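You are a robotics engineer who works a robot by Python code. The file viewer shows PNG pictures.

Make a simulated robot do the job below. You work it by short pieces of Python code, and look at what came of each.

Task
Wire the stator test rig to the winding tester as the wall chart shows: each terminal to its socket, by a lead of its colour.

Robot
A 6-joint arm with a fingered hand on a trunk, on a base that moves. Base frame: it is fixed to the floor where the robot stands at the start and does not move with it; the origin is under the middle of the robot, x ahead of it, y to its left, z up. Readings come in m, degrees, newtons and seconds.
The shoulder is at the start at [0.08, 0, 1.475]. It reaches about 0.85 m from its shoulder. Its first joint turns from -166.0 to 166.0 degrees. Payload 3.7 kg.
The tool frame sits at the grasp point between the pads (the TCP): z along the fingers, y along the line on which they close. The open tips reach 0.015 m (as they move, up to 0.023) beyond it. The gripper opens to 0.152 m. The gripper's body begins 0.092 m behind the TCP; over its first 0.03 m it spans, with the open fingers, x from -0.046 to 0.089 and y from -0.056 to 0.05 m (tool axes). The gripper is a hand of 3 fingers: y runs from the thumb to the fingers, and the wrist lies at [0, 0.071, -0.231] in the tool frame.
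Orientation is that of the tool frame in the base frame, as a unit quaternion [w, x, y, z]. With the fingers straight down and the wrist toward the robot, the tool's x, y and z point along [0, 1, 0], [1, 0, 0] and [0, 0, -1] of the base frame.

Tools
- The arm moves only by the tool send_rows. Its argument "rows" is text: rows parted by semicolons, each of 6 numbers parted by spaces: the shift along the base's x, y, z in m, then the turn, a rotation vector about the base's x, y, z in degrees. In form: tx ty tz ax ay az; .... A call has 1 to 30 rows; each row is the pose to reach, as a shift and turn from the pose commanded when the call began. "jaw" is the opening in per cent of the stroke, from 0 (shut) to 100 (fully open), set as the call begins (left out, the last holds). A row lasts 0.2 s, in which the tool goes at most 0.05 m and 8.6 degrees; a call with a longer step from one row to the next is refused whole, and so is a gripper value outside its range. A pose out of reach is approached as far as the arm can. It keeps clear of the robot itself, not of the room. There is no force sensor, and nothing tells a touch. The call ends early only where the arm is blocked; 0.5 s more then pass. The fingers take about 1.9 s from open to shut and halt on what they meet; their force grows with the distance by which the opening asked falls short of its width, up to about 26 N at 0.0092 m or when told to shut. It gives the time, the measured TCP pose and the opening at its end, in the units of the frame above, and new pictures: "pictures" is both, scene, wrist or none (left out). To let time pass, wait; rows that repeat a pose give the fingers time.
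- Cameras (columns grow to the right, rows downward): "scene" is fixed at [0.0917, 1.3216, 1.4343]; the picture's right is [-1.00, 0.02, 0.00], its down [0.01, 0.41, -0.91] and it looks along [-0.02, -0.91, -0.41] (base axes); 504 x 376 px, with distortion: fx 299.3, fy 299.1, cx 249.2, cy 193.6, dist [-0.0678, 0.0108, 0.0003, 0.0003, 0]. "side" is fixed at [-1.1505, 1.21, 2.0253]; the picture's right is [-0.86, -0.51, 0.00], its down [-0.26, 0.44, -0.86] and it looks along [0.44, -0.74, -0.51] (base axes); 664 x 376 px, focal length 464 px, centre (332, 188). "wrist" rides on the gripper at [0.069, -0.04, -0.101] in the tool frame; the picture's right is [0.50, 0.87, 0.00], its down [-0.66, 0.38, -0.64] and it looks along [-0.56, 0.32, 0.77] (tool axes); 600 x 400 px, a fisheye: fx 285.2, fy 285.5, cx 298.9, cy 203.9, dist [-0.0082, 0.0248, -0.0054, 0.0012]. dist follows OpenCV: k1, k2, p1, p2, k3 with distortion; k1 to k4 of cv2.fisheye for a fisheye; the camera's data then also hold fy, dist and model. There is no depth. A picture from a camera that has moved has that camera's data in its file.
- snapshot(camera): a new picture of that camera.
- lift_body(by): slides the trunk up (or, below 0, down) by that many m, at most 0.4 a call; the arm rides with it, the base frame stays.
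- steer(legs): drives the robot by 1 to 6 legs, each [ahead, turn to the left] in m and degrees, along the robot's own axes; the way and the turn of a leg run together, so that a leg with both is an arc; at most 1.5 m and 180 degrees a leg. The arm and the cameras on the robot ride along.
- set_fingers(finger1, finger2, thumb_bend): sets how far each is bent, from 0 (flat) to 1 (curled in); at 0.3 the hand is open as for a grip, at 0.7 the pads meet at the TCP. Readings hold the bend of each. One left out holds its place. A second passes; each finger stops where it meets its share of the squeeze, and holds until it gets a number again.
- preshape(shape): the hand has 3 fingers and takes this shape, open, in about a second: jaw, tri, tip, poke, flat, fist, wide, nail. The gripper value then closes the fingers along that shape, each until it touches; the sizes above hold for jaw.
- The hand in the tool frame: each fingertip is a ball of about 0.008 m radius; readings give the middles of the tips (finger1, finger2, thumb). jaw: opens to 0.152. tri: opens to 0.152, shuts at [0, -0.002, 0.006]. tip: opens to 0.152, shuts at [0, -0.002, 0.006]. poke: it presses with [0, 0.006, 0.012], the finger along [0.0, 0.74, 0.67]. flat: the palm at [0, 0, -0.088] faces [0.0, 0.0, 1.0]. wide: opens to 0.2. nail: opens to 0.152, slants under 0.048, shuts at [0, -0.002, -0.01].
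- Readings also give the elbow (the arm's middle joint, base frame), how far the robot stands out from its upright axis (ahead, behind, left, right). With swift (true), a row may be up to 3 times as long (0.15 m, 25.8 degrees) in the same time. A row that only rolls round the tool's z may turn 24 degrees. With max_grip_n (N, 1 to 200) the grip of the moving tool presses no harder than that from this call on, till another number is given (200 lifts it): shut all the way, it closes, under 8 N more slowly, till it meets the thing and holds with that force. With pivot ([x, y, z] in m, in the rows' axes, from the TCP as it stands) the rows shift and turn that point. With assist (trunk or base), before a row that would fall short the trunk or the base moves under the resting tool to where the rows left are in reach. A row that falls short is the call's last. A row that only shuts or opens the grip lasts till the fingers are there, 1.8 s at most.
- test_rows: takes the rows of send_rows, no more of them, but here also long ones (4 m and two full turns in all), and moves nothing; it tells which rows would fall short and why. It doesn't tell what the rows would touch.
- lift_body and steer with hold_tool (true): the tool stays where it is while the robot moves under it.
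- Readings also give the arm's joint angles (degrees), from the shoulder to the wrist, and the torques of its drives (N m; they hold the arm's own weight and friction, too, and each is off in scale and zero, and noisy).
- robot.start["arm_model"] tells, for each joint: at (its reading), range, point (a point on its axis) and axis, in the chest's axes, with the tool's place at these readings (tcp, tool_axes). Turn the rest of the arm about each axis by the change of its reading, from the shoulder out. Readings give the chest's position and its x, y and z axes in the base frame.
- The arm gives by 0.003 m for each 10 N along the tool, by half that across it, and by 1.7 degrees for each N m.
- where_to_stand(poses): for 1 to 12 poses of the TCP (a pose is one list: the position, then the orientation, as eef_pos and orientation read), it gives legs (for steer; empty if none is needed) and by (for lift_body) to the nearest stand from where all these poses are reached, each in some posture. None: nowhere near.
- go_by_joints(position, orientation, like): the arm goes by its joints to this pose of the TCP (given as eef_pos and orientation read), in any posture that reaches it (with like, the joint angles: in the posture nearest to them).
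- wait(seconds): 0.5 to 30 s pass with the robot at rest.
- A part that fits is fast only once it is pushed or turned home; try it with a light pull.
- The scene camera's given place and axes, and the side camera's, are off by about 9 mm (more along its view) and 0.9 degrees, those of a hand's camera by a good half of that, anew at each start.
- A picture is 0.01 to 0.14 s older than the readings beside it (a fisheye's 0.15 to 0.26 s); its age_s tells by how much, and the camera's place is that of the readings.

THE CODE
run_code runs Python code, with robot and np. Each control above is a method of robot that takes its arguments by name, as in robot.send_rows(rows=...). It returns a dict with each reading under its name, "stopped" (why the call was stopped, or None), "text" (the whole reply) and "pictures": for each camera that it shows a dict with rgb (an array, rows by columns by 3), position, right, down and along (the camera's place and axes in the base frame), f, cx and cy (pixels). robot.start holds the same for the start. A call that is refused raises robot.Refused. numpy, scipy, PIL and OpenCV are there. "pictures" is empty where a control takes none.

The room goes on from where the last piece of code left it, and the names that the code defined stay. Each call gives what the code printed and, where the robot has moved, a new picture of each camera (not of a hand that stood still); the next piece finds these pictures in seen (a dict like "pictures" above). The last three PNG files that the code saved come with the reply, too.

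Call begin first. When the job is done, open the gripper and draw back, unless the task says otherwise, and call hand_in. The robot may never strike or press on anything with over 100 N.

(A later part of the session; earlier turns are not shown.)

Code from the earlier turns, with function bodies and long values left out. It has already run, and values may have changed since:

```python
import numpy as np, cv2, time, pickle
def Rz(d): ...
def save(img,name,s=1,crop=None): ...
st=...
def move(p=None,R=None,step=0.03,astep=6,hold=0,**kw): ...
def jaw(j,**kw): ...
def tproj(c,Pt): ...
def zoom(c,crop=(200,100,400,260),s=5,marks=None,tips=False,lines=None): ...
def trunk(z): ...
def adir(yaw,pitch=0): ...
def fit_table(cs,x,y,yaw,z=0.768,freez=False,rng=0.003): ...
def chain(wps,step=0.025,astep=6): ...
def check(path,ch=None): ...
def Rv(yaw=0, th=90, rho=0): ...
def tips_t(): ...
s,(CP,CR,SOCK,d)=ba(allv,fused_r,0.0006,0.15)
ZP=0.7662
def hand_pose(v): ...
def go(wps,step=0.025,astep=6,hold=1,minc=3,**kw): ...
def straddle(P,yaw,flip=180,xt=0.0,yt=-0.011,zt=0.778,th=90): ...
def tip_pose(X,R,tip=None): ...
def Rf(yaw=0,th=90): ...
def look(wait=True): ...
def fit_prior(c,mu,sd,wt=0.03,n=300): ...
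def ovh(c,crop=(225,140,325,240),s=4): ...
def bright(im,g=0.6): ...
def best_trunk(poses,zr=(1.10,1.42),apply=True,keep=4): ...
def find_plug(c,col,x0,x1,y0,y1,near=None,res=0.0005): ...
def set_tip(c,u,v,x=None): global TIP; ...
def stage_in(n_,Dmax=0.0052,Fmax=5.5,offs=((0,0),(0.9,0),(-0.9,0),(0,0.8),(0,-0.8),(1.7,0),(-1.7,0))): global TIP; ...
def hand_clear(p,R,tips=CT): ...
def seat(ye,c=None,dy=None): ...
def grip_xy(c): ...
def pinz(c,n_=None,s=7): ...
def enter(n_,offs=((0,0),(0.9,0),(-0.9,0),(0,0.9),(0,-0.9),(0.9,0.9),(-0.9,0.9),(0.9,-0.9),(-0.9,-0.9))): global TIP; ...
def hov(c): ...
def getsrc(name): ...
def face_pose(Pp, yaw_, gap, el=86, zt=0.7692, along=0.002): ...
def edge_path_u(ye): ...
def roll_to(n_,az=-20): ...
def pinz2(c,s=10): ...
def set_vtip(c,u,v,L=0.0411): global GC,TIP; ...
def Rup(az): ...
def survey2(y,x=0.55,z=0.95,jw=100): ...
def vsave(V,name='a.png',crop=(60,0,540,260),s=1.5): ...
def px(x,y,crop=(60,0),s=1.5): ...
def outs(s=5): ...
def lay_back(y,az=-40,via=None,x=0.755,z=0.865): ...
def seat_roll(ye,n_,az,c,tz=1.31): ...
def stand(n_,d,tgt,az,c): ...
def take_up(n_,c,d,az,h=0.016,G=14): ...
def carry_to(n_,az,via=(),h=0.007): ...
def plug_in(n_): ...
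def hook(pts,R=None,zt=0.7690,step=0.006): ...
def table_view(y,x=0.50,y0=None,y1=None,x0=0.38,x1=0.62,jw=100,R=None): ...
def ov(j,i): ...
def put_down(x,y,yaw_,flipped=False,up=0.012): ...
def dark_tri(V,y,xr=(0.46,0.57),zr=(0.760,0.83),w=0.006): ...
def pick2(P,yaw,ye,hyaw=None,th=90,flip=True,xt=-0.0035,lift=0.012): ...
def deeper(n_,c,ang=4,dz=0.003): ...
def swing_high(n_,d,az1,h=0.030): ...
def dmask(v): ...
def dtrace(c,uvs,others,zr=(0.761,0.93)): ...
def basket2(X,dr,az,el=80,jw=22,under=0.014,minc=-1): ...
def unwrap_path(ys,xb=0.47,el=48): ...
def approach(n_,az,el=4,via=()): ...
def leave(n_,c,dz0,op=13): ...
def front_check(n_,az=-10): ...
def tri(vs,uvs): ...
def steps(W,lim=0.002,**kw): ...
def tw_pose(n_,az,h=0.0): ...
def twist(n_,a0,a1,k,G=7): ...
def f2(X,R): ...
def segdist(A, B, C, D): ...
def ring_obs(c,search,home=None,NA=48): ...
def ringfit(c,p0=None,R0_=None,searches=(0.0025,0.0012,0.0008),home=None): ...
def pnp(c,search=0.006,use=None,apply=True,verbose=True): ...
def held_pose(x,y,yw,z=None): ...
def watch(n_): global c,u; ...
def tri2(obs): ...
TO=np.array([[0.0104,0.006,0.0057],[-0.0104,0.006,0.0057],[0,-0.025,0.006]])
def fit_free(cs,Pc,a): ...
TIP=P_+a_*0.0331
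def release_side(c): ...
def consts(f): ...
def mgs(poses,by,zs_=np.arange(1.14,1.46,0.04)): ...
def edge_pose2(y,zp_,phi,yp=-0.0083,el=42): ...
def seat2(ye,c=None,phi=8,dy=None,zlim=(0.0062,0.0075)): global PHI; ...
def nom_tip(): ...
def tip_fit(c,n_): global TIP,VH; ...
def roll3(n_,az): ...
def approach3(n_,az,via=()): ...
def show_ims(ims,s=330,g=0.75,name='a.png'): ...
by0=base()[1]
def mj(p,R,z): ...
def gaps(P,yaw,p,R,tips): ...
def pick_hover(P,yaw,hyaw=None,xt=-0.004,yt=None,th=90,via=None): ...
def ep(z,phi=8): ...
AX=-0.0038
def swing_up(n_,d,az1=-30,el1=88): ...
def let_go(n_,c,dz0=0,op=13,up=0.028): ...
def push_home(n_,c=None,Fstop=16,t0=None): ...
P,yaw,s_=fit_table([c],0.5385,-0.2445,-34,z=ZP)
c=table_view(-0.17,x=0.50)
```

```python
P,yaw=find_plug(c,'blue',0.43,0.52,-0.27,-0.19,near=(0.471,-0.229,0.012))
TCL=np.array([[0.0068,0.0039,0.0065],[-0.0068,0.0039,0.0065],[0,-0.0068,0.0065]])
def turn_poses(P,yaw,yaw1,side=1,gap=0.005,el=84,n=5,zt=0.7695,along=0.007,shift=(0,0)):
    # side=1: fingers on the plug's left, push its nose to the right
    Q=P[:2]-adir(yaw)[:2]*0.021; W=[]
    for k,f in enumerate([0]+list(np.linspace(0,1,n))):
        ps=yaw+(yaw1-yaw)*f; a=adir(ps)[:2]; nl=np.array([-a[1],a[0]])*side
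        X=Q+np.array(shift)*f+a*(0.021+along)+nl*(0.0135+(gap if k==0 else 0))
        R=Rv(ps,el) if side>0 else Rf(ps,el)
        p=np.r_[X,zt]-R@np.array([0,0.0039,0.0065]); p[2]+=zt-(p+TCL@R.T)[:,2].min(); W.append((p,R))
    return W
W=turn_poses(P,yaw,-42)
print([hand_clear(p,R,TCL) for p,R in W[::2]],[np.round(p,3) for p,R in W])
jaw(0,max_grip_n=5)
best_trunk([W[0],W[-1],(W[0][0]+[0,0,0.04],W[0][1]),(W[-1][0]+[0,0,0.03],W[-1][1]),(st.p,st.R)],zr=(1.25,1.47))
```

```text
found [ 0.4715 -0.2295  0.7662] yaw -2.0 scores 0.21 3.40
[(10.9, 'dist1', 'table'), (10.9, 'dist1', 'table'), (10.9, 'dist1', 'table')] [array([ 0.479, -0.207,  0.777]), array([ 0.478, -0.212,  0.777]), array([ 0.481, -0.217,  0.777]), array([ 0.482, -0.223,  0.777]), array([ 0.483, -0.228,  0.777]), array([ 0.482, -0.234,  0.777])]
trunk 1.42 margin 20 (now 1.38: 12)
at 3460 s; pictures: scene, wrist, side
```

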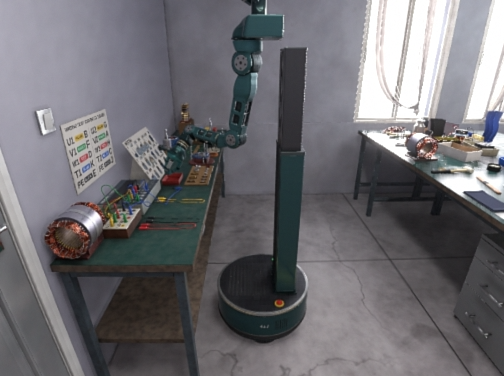

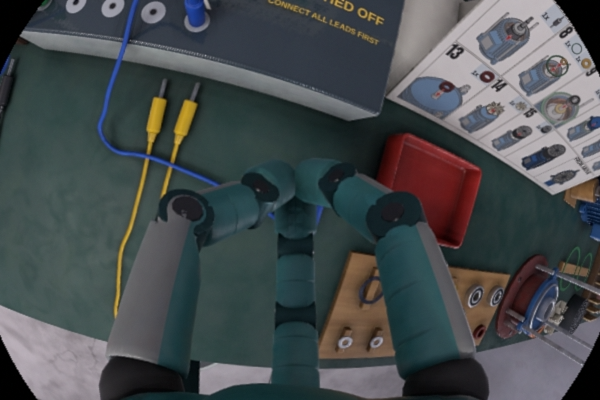

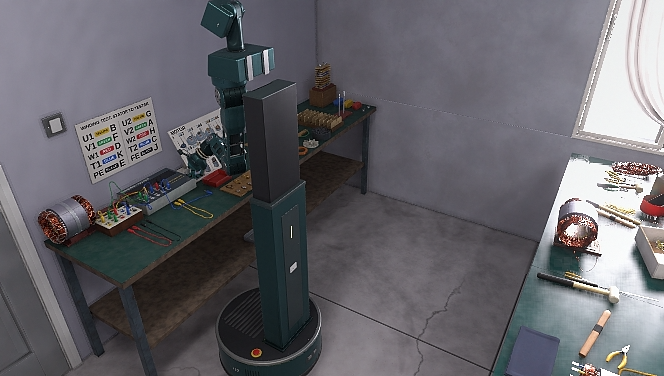

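```python
go([(W[0][0]+[0,0,0.04],W[0][1])],step=0.02); go([W[0]],step=0.008,minc=-1); c=look(); ims=[zoom(c,(180,90,420,290),2)]
go(W[1:],step=0.004,astep=4,minc=-1); c=look(); ims.append(zoom(c,(180,90,420,290),2))
move(st.p-st.R[:,1]*0.005,step=0.004); move(st.p+[0,0,0.035],step=0.01)
show_ims(ims,400,0.7,'b.png')
c=table_view(-0.17,x=0.49)
```

```text
pnp holes 0 ring (35, 35) true-cmd [-0.3  0.6  0.4] [-0.26 -0.05  0.06]
at 3473 s; pictures: scene, wrist, side, b.png, a.png
```

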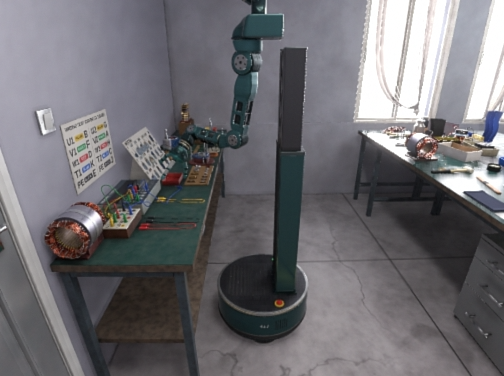

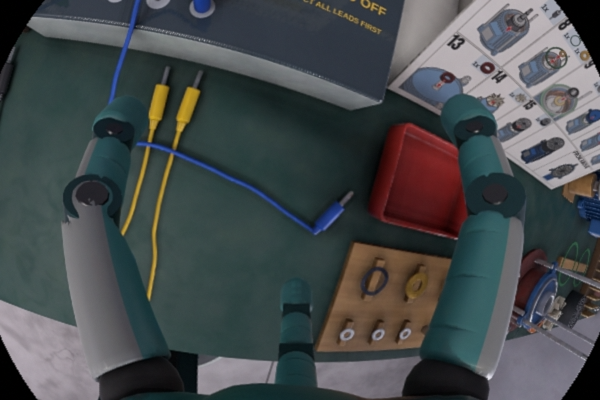

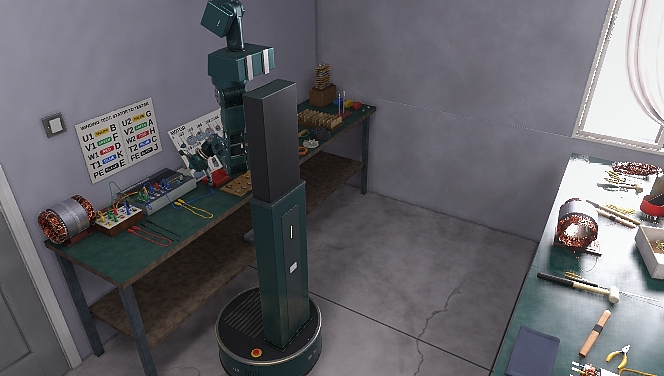

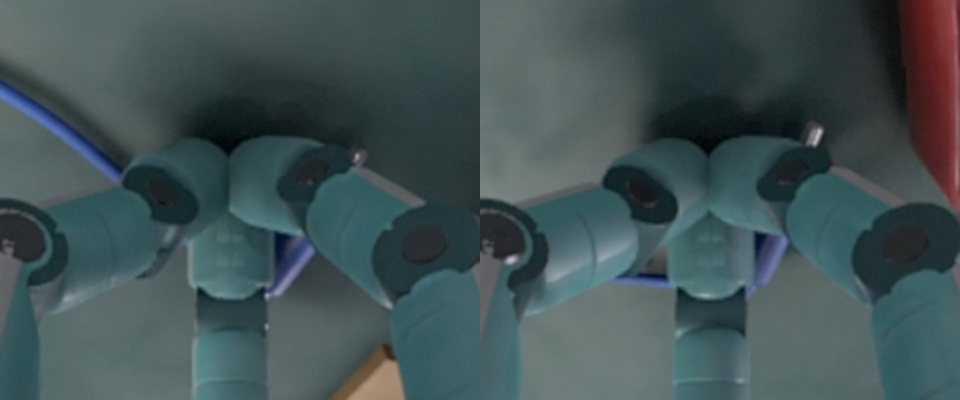

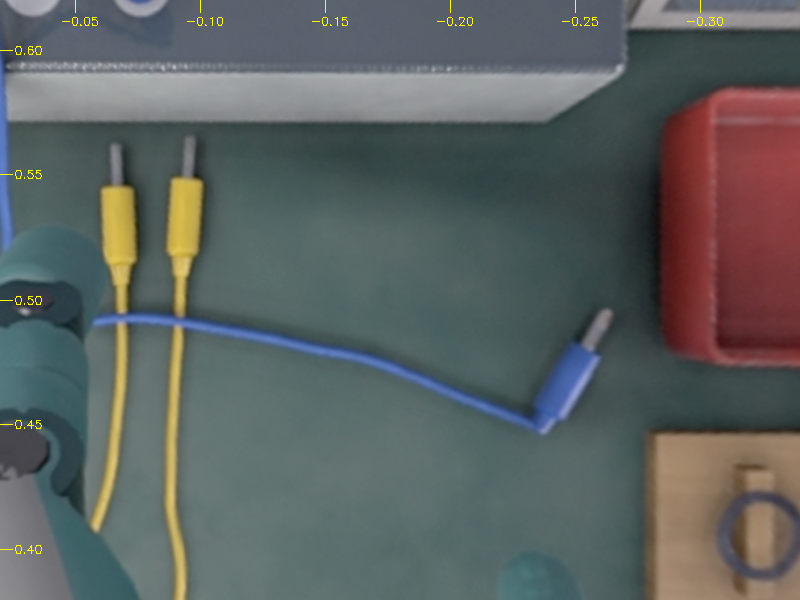

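```python
P,yaw=find_plug(c,'blue',0.43,0.52,-0.28,-0.20,near=(0.4675,-0.247,0.012))
if abs(yaw+29)>12: P,yaw,s_=fit_table([c],0.4675,-0.247,-29,z=ZP); print(P,yaw,s_)
c,held=pick2(P,yaw,-0.16,th=88,xt=-0.004); print(held,AX)
```

```text
found [ 0.4673 -0.2467  0.7662] yaw -30.0 scores 0.22 3.50
trunk 1.41 margin 23 (now 1.42: 13)
plug [ 0.4689 -0.2444  0.7662] yaw -31.2 score 3.41
clearance at surface (10.8, 'dist2', 'table')
down at 0.7676405915212665 [0.7685 0.7683 0.767 ] [-0.   0.7  4.8]
plug [ 0.4664 -0.2465  0.7662] yaw -30.8 score 3.29 tool [ -1.7 -12.    8.4]
[[6.9, 3.2, 7.1], [-5.5, 3.0, 7.0], [0.0, -21.1, 5.0]]
[[6.2, 4.2, 7.1], [-6.0, 3.6, 6.7], [-0.3, -20.8, 4.4]]
HELD
[[6.2, 4.2, 7.1], [-6.0, 3.6, 6.7], [-0.3, -20.8, 4.4]]
gap 24.7
[[6.2, 4.2, 7.1], [-6.0, 3.6, 6.7], [-0.3, -20.8, 4.4]] [-8.1 26. ]
True -0.0017031727347589728
at 3508 s; pictures: scene, wrist, side, a.png
```

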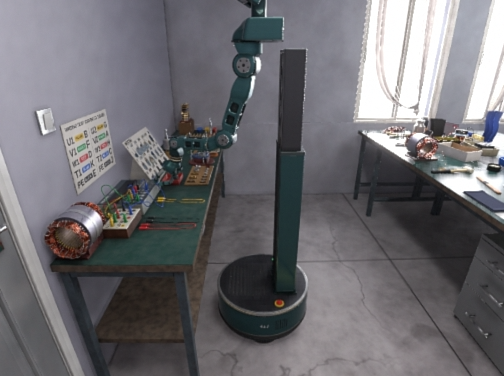

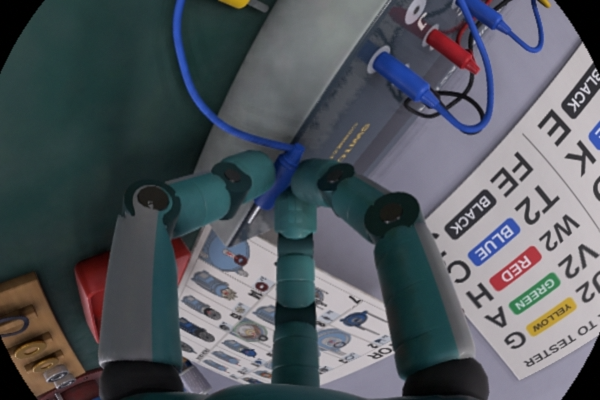

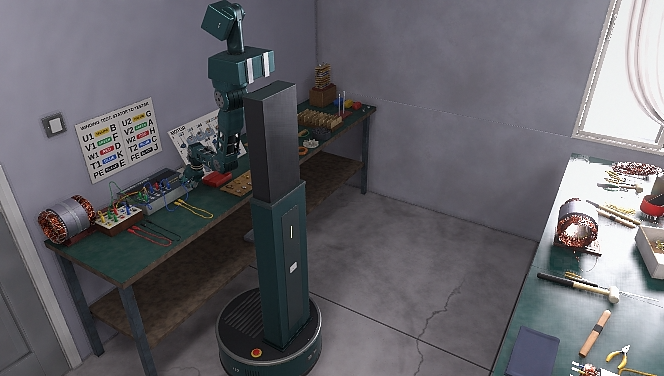

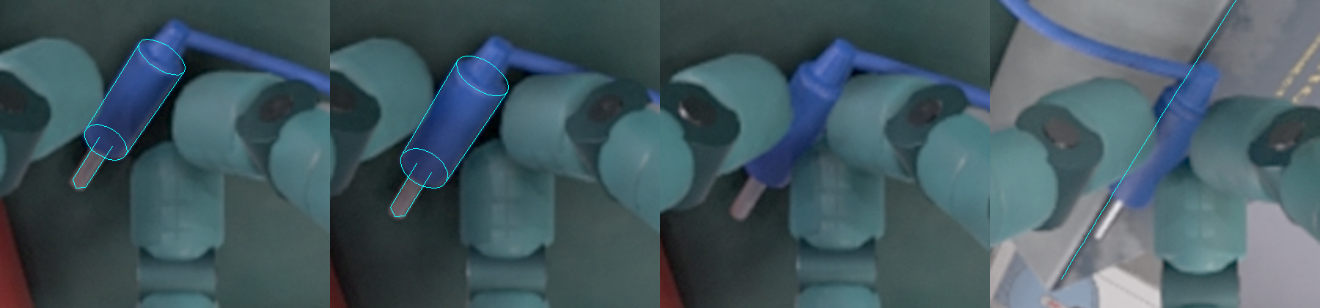

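```python
c,ims,ok=seat2(-0.16,c=c,phi=10); show_ims(ims,name='b.png')
if ok:
    move(st.p+[-0.01,0,0.005],step=0.005); trunk(1.32); y=st.p[1]
    go([([0.545,y,st.p[2]+0.025],Rv(0,35)@Rz(-85)),([0.52,-0.12,0.885],Rv(0,20)@Rz(-45)),([0.50,-0.07,0.89],Rv(-3,16)),([0.50,-0.02,0.89],Rv(-8,16))],step=0.018,astep=5)
    c=look(); pnp(c); print(tips_t()); save(bright(zoom(c,(120,60,480,300),3),0.7),'a.png')
```

```text
edge offset -1.2 rel 0.2
z 10.5 [-0.4 -0.3 -0.2] [[6.2, 4.2, 7.1], [-5.9, 3.0, 6.8], [-0.3, -20.8, 4.4]]
z 9.0 [-0.1 -1.3 -1.3] [[6.2, 4.2, 7.1], [-5.9, 3.0, 6.8], [-0.3, -20.8, 4.4]]
z 7.5 [-0.9 -1.  -4.7] [[5.5, 3.0, 6.8], [-5.9, 3.0, 6.8], [-0.3, -20.8, 4.4]]
contact at 9.9
to 6.2
[[5.5, 3.0, 6.8], [-5.5, 2.8, 6.9], [0.4, -20.4, 5.1]]
SEATED gap 23.3
pnp holes 3 ring (485, 506) true-cmd [-0.6  1.6 -0.1] [-0.31 -0.15  0.12]
[[5.5, 3.0, 6.8], [-5.5, 2.8, 6.9], [-0.5, -19.3, 4.4]]
at 3526 s; pictures: scene, wrist, side, b.png, a.png
```

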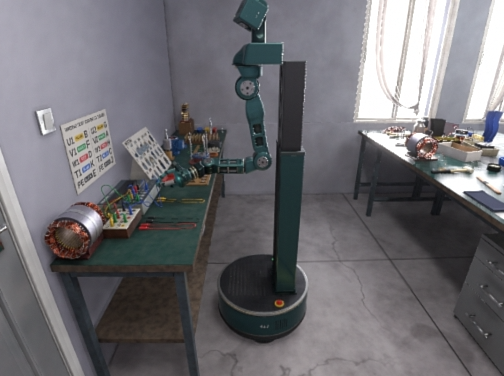

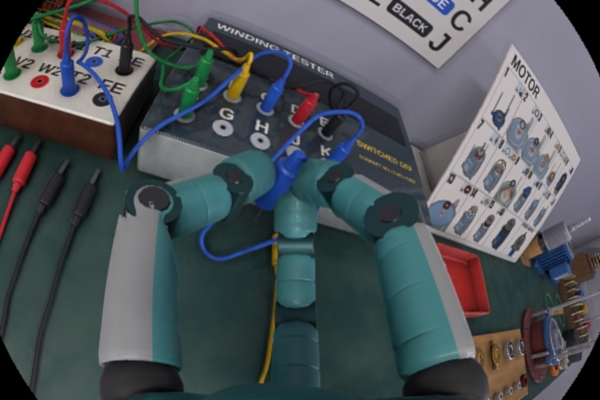

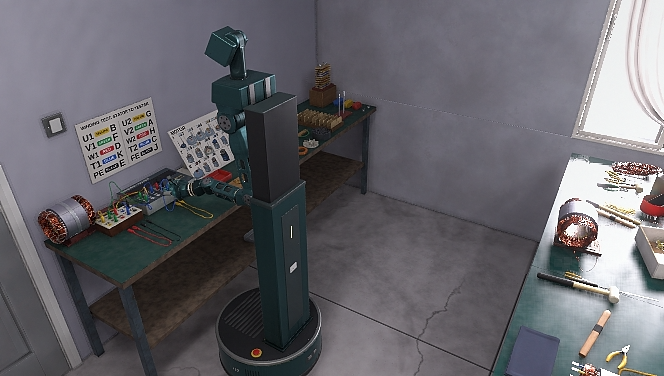

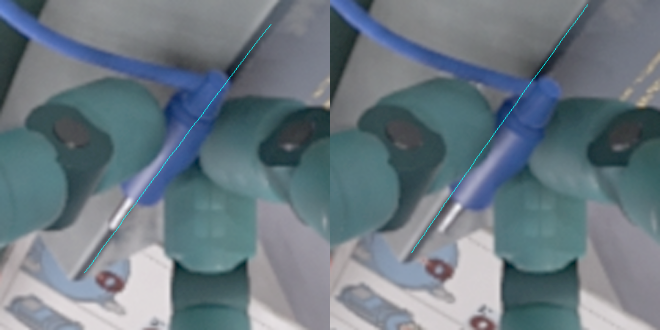

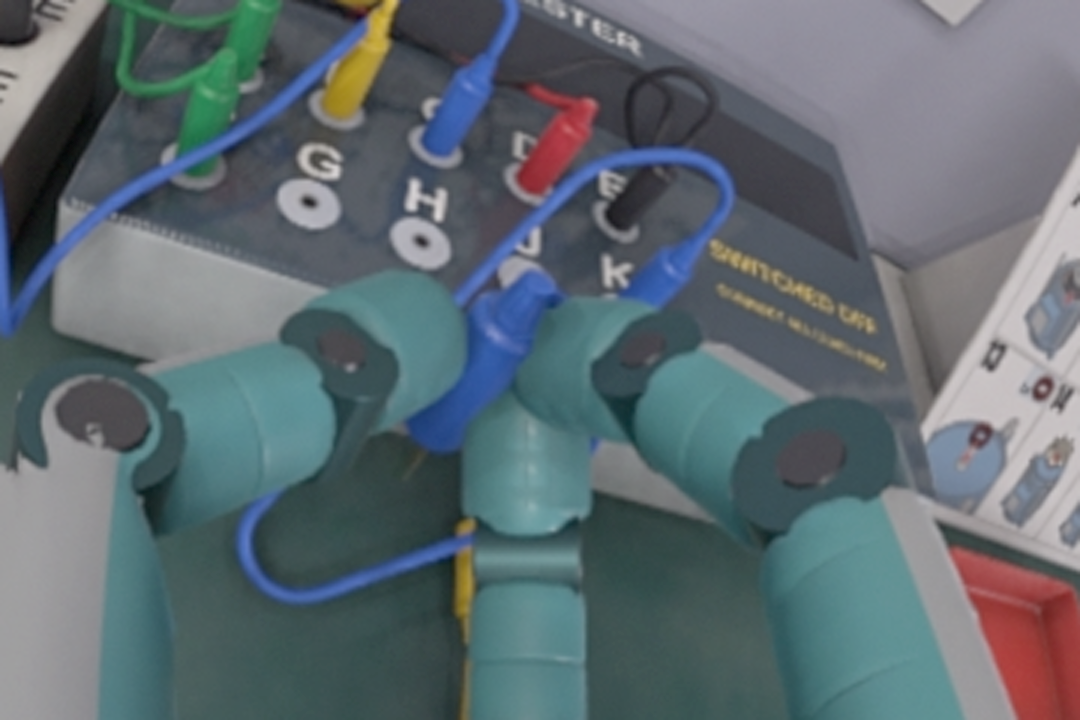

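```python
c=approach3('H',-16)
```

```text
pnp holes 0 ring (117, 123) true-cmd [-0.4  1.1 -0.5] [-0.29  0.01 -0.1 ]
[[5.5, 3.0, 6.8], [-5.5, 2.8, 6.9], [-0.5, -19.3, 4.4]]
VH [ -1.7  -8.6   7.6 -80.   -0.8] score 2.94 TIP [-34.3  -9.1  13.4] px [249.8 219.3] [-11.1   4.8   6.3]
grid origin 233 197 scale 10
at 3529 s; pictures: scene, wrist, side, b.png
```

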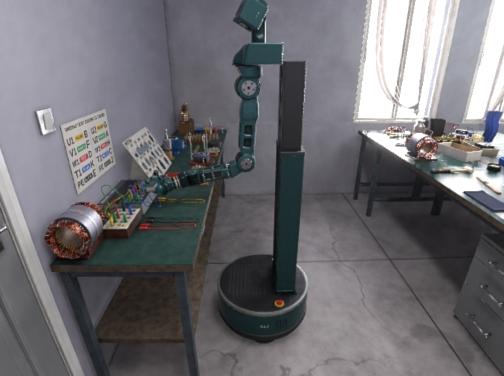

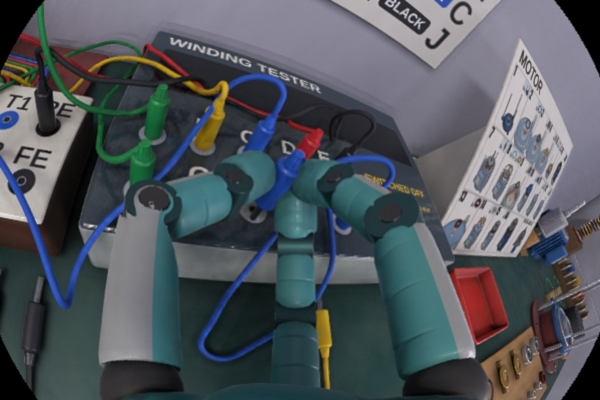

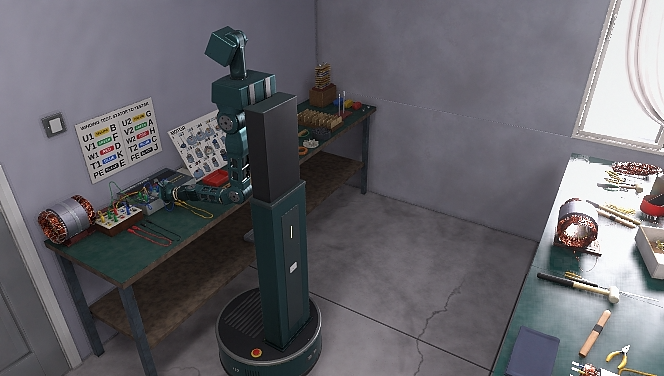

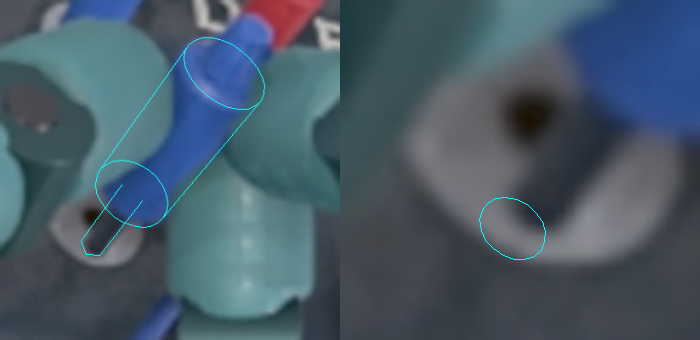

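```python
res=[]
for mu in ([-1.7,-8.2,7.5,-76,1],[-0.5,-8.2,7,-79,2],[-1.5,-8.2,8.5,-73,1]):
    v,s_=fit_prior(c,mu,[1.5,0.6,1.5,4,3]); P_,a_=hand_pose(v); T=P_+a_*0.0331; res.append((s_,v)); print(v.round(1),round(s_,2),(T*1000).round(1),tproj(c,T)[0].round(1))
VH=max(res,key=lambda x:x[0])[1]
save(np.hstack([bright(ovh(c,(230,140,320,235),7),0.6),bright(zoom(c,(230,140,320,235),7),0.6)]),'b.png')
```

```text
[ -1.7  -8.4   7.9 -76.5   0.8] 2.84 [-33.9  -8.   15.6] [252.4 216.9]
[ -1.1  -8.6   7.4 -76.9   0.8] 2.81 [-33.4  -8.1  15. ] [252.4 217. ]
[ -2.   -8.5   8.3 -76.5   1. ] 2.87 [-34.1  -7.9  16. ] [252.4 216.8]
at 3529 s; pictures: b.png
```

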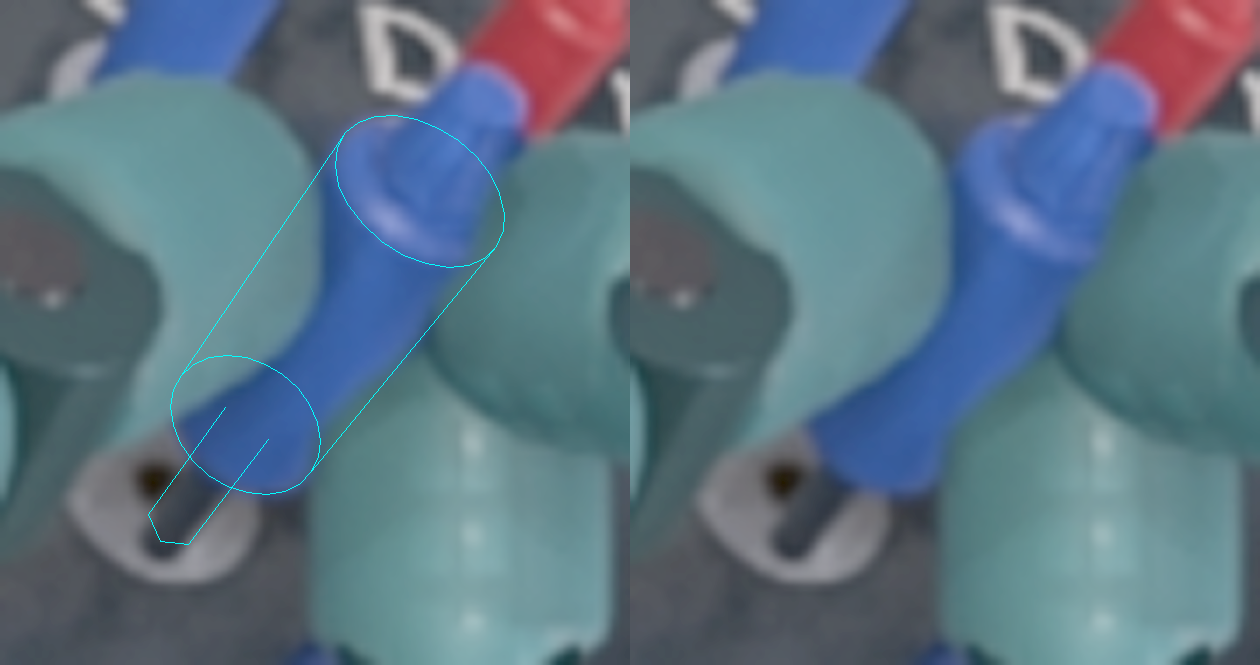

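```python
set_tip(c,252.9,217.2,-0.0338)
R=Rv(-16,14); X=st.p+st.R@TIP; move(X-R@TIP,R,hold=1)
print(hand_clear(SOCK['H']-[0,0,0.007]-R@TIP,R,np.array(c['tips'])))
c,ims,d=stage_in('H',Dmax=0.0068,Fmax=4.8)
show_ims(ims,300,0.7,'b.png')
```

```text
TIP [-33.8  -7.7  15.4]
(8.0, 'dj1', 'tester')
servo 2 [ 0.2 -0.3  1.1]
dn [ 0.1 -0.2 -0.6] dev [ 0.   1.5 -0.5] F [ 0.2 -0.2  0.6] 
dn [ 0.  -0.1 -2.4] dev [-0.   1.5 -0.5] F [-0.1 -0.2  0.5] 
dn [-0.4 -0.  -3.9] dev [-0.5  1.6 -0.1] F [-0.2  0.3  2.4] 
dn [-0.8 -0.  -4.8] dev [-0.7  1.6  0.8] F [0.4 0.2 3.4] 
dn [-0.7 -0.  -6. ] dev [-0.7  1.6  1.4] F [0.3 0.2 5. ] 
STAGED (0, 0) depth 6.0 [[5.5, 3.0, 6.8], [-5.5, 2.8, 6.9], [-0.5, -19.3, 4.4]]
at 3545 s; pictures: scene, wrist, side, b.png
```

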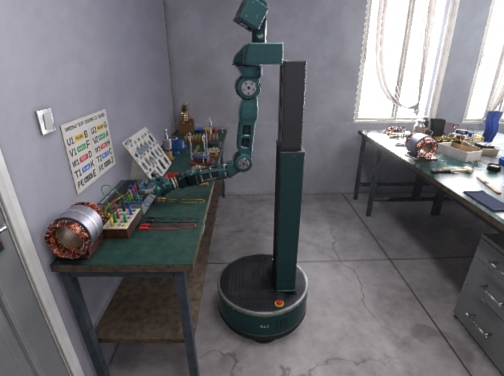

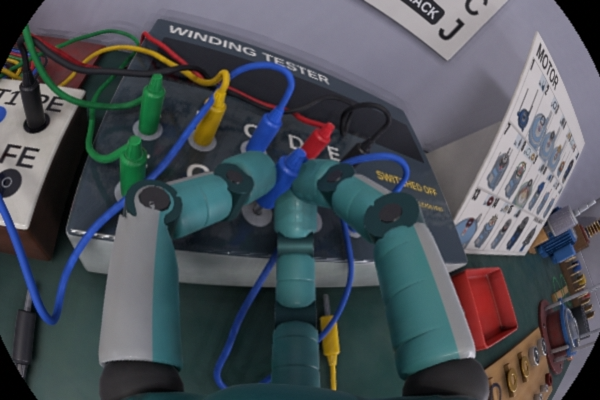

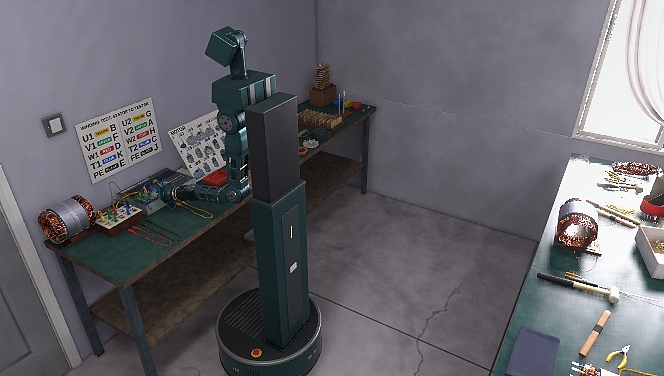

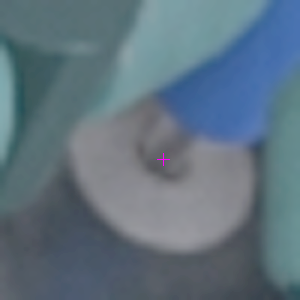

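```python
c,u=stand('H',d,'T1',-30,c)
save(bright(zoom(c,(180,90,440,290),4),0.6),'b.png')
```

```text
trunk 1.27 margin 19 (now 1.32: -99)
standing [6.2 2.5 1.7] score 2.74
pnp holes 0 ring (344, 355) true-cmd [ 1.  -0.8  0.9] [ 0.02  0.08 -0.01]
at 3560 s; pictures: scene, wrist, side, a.png, b.png
```

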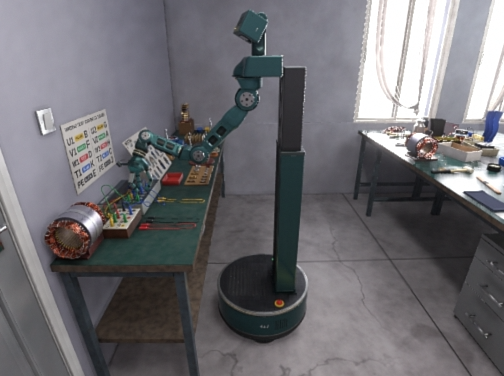

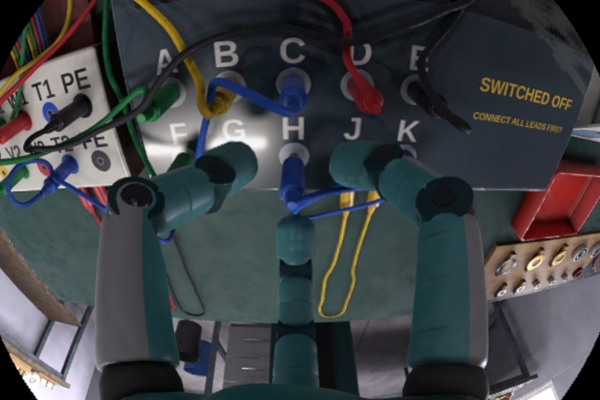

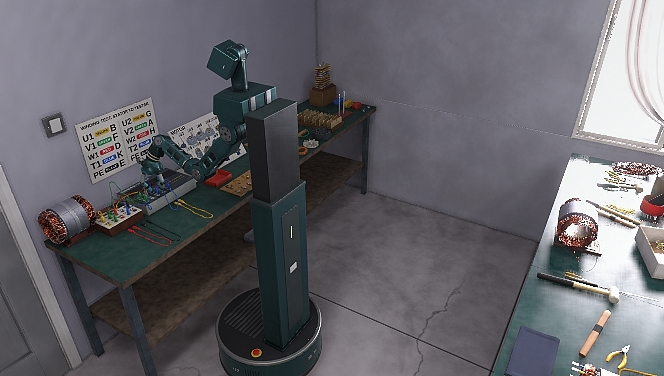

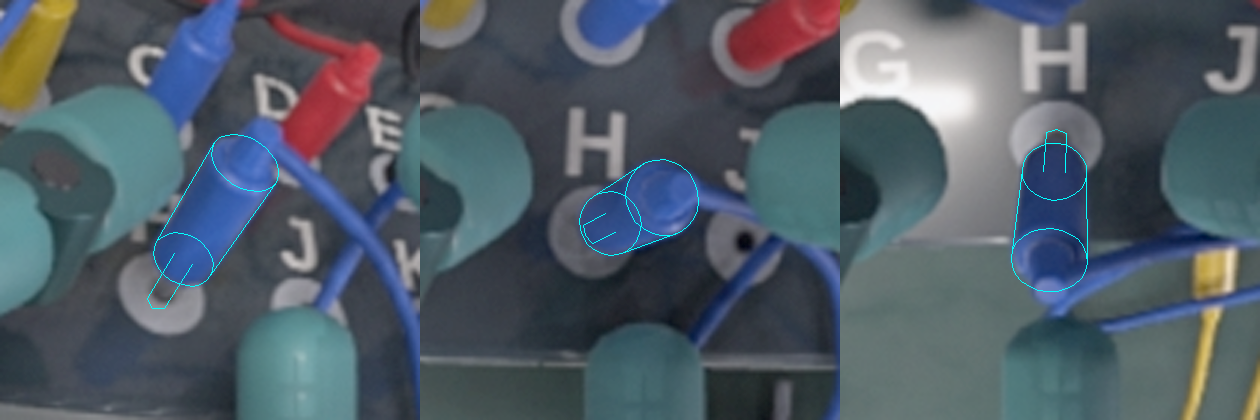

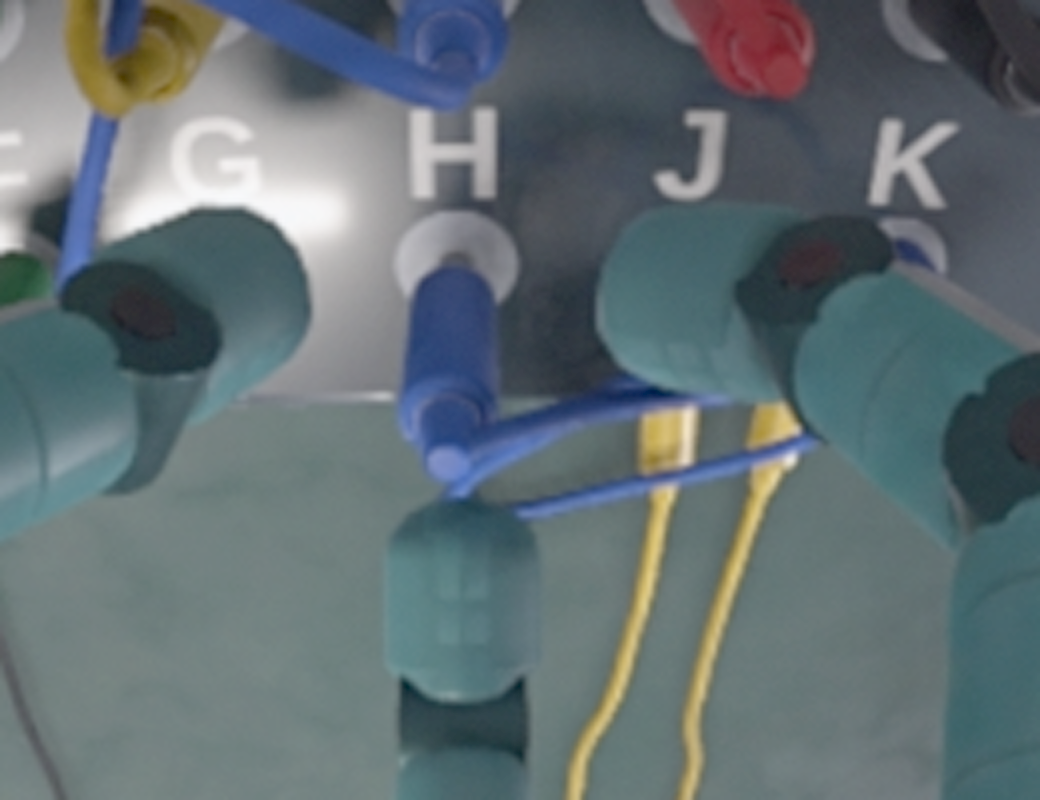

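```python
c=take_up('H',c,6.2,-30,h=0.018)
```

```text
grip off [0.1 1.3] r 12.2 [[10.1, 5.7, 6.7], [-10.9, 5.8, 7.0], [-0.2, -12.8, 7.8]]
grip off [0.1 0.4] r 12.2 [[10.1, 5.7, 6.7], [-10.9, 5.8, 7.0], [-0.2, -12.8, 7.8]]
TIP [-0.1  0.1 47.5] lean 2.9 [[8.8, 4.6, 6.8], [-11.1, 6.5, 6.7], [0.0, -12.8, 6.4]]
lift [ 0.2 -0.9 -0.9] dev [ 1.2 -0.4  0.6] F [ 0.3  0.5 -1.3] 
lift [-0.5 -1.  11.5] dev [ 0.6 -0.5  0.9] F [-0.2 -0.  -0.8] 
pnp holes 2 ring (469, 482) true-cmd [ 0.6 -0.5  0.9] [ 0.03 -0.12 -0.01]
[[8.8, 4.6, 6.8], [-11.1, 6.5, 6.7], [0.0, -12.8, 6.4]]
origin 276 137 scale 10 pred [294.5 149.2]
at 3572 s; pictures: scene, wrist, side, b.png
```

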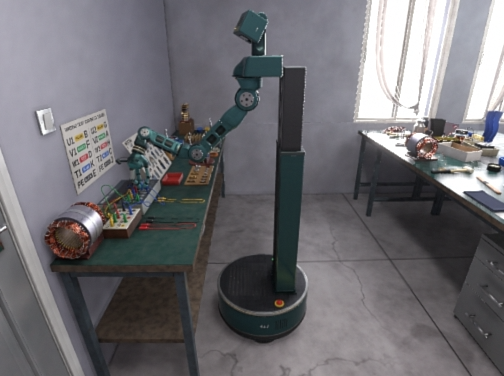

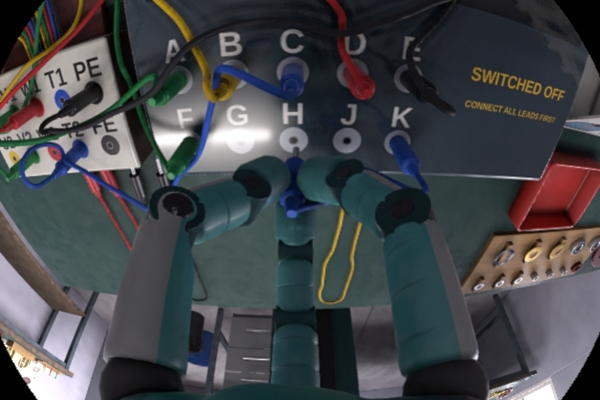

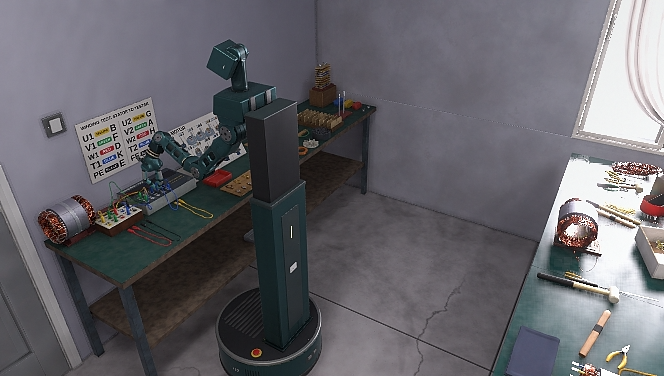

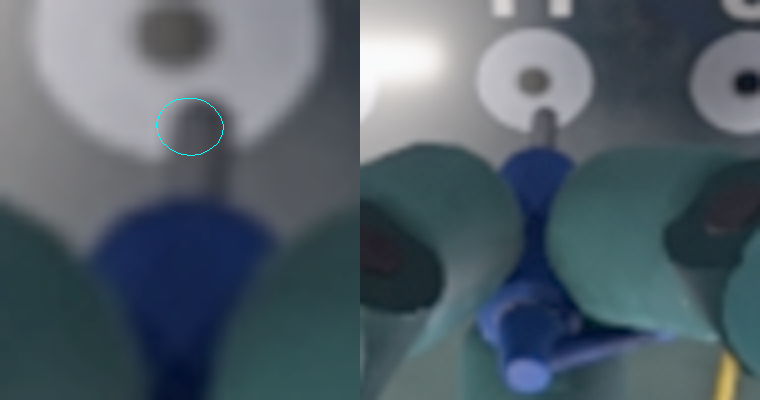

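```python
set_vtip(c,295.8,148.2,0.0409)
R1=Rv(-30,74)
W=[(tip_pose(SOCK['H']+[-0.01,0,0.05],Rv(-30,82)),Rv(-30,82)),(tip_pose(np.array([0.57,0.02,0.905]),R1),R1),(tip_pose(np.array([0.565,0.08,0.91]),R1),R1)]
print(check(chain(W)))
ok=steps(W,step=0.012); c1=look(); print(tips_t())
save(outs(),'b.png')
```

```text
TIP [ 0.9  0.4 47.4] tilt 4.3
(13, 8)
[ 0.583 -0.016  0.917] [ 1.5 -1.6  1.7]
[0.558 0.027 0.95 ] [ 1.5 -1.   0.5]
[0.553 0.087 0.955] [-0.  -2.1  0.8]
[[8.8, 4.6, 6.8], [-11.1, 6.5, 6.7], [0.0, -12.8, 6.4]]
at 3577 s; pictures: scene, wrist, side, b.png
```

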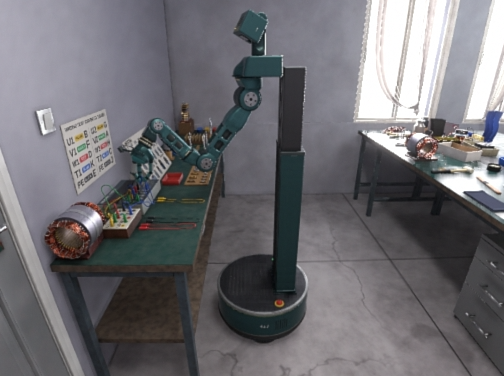

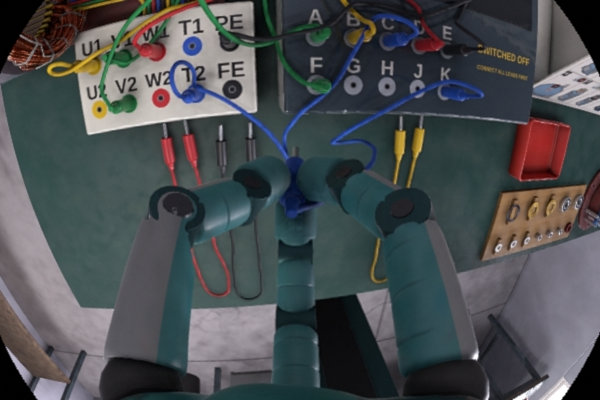

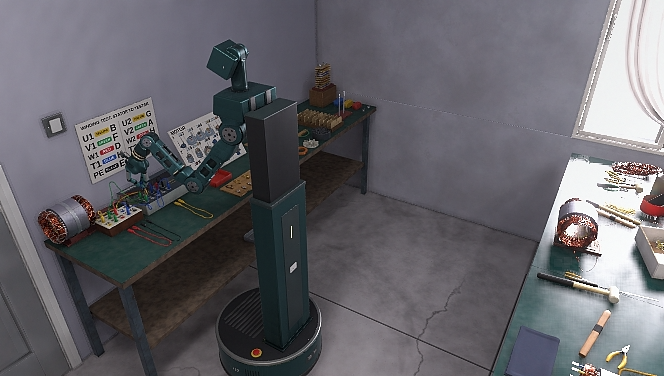

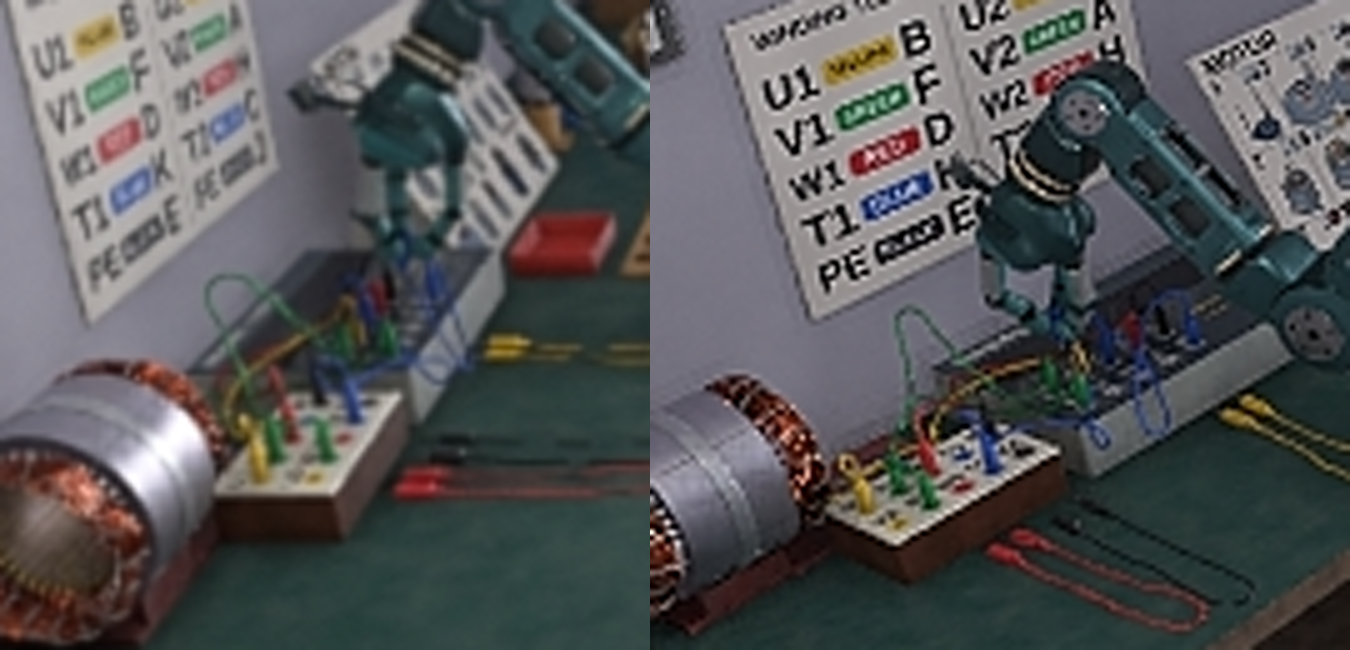

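```python
R2_=Rv(-30,84)
W=[(tip_pose(np.array([0.585,0.135,0.905]),R1),R1),(tip_pose(np.array([0.643,0.150,0.895]),R2_),R2_)]
ok=steps(W,step=0.012); c1=look(); print(tips_t())
c=carry_to('T1',-30,via=[SOCK['T1']+[0.002,-0.002,0.05]])
save(c1['rgb'],'a.png')
```

```text
[0.573 0.142 0.95 ] [ 1.2 -0.3  0.7]
[0.638 0.153 0.942] [ 1.  -2.4  0.3]
[[9.6, 5.4, 5.8], [-11.1, 6.5, 6.7], [0.0, -12.8, 6.4]]
margins [32, 37] jump 7 (16.4, 'dist0', 'plug')
pnp holes 0 ring (312, 357) true-cmd [ 1.3 -1.3  1. ] [-0.13 -0.18 -0.24]
[ 1.4 -1.4  8. ] [[9.6, 5.4, 5.8], [-11.1, 6.5, 6.7], [0.0, -12.8, 6.4]]
origin 277 136 scale 10 pred [295.8 148.2]
at 3586 s; pictures: scene, wrist, side, b.png, a.png
```

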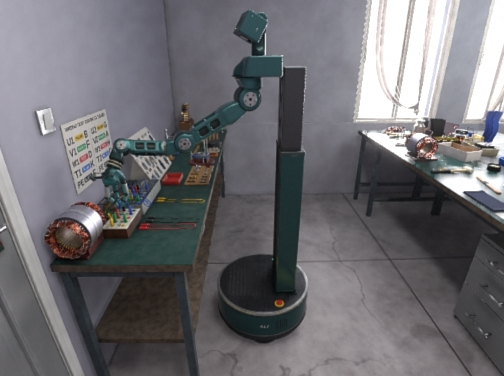

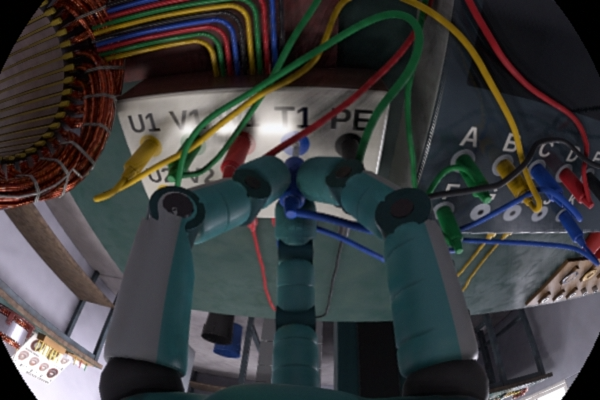

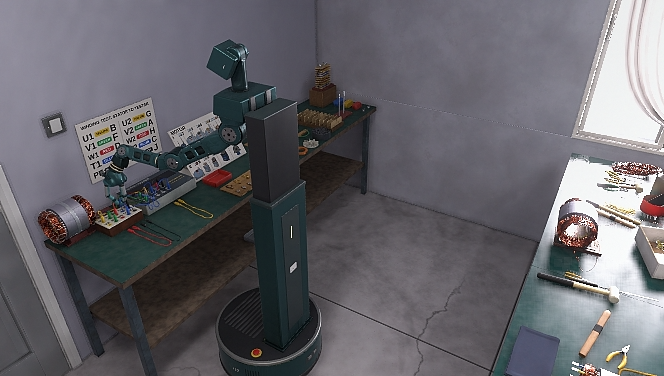

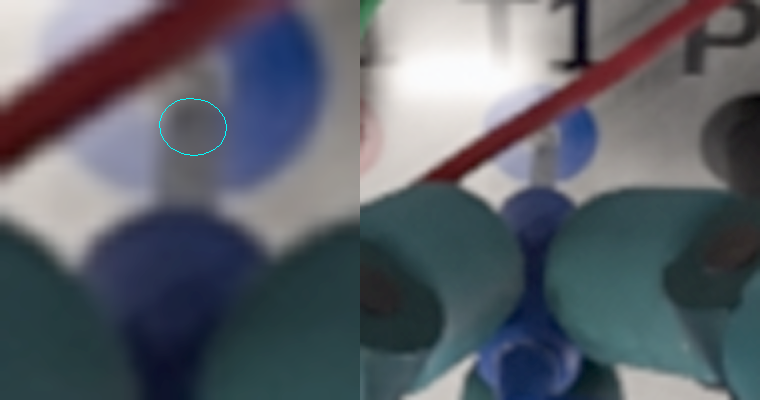

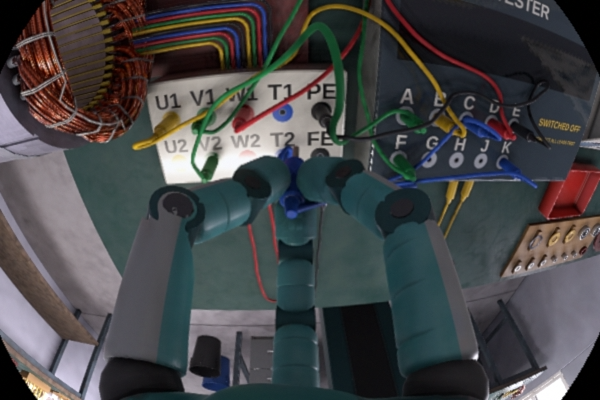

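```python
set_vtip(c,295.4,148.3,0.0409)
cl=hand_clear(tip_pose(SOCK['T1']+[0,0,-0.0186],st.R),st.R,np.array(c['tips'])); print(cl)
if cl[0]>-1:
    c,dz0=plug_in('T1')
```

```text
TIP [ 0.9  0.2 47.1] tilt 3.0
(4.0, 'dj0', 'plug')
servo 1 [0.  0.3 1.8]
(0, 0) 0.4:-1N 1.8:1N 3.6:1N 5.1:1N
start [-0.1 -0.2 -5.1] dev [ 1.1 -1.   1.8] F [0.  0.3 1.9] 
5.1:0N 7.0:5N 11.6:4N 12.4:6N 13.4:9N 14.2:11N 15.3:14N 19.0:12N 19.3:15N 19.7:18N 
 (0.1,-0.2) (0.4,-0.0) (0.7,0.3) (1.0,0.6) (1.1,0.5) (1.0,0.8) (0.9,0.9) (1.1,1.0) (1.4,1.0) [[7.9, 5.5, 6.1], [-11.1, 6.5, 6.7], [0.0, -12.8, 6.4]]
at 3605 s; pictures: scene, wrist, side, a.png
```

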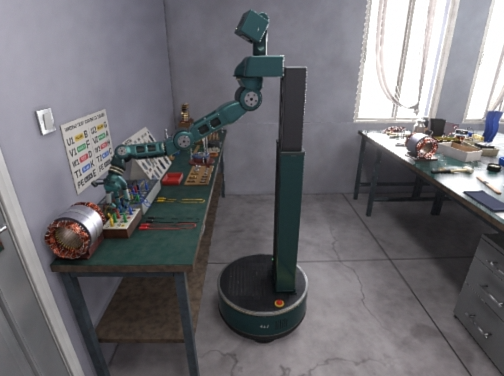

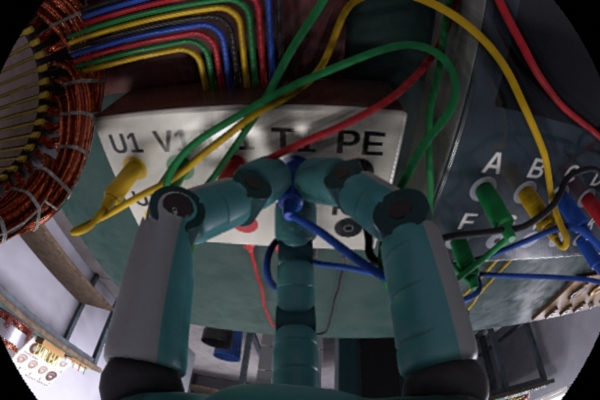

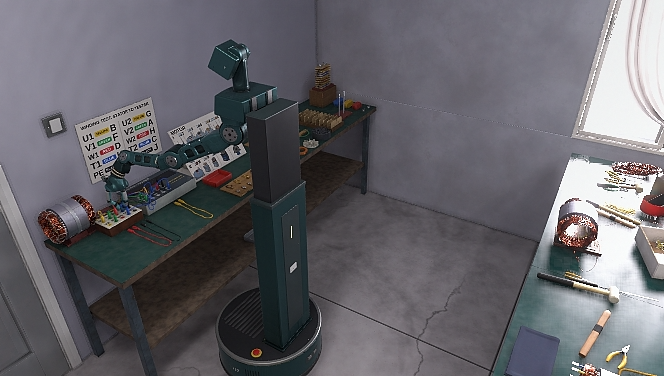

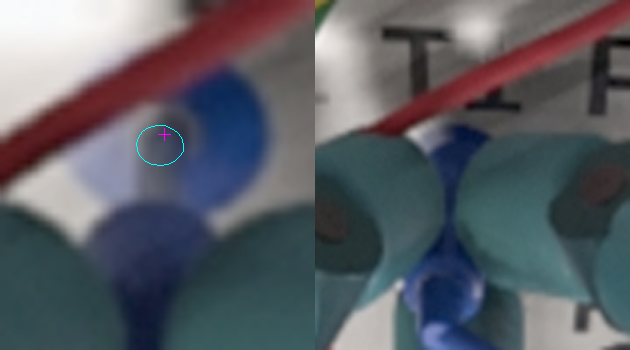

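```python
c=leave('T1',c,dz0,op=10)
move(st.p+[-0.005,0,0.03],step=0.008,hold=1); c1=look()
go([([0.60,0.12,0.96],Rv(-25,60))],step=0.015); trunk(1.33)
V=survey2(0.06)
vsave(V,'b.png')
```

```text
at 3624 s; pictures: scene, wrist, side, a.png, b.png
```

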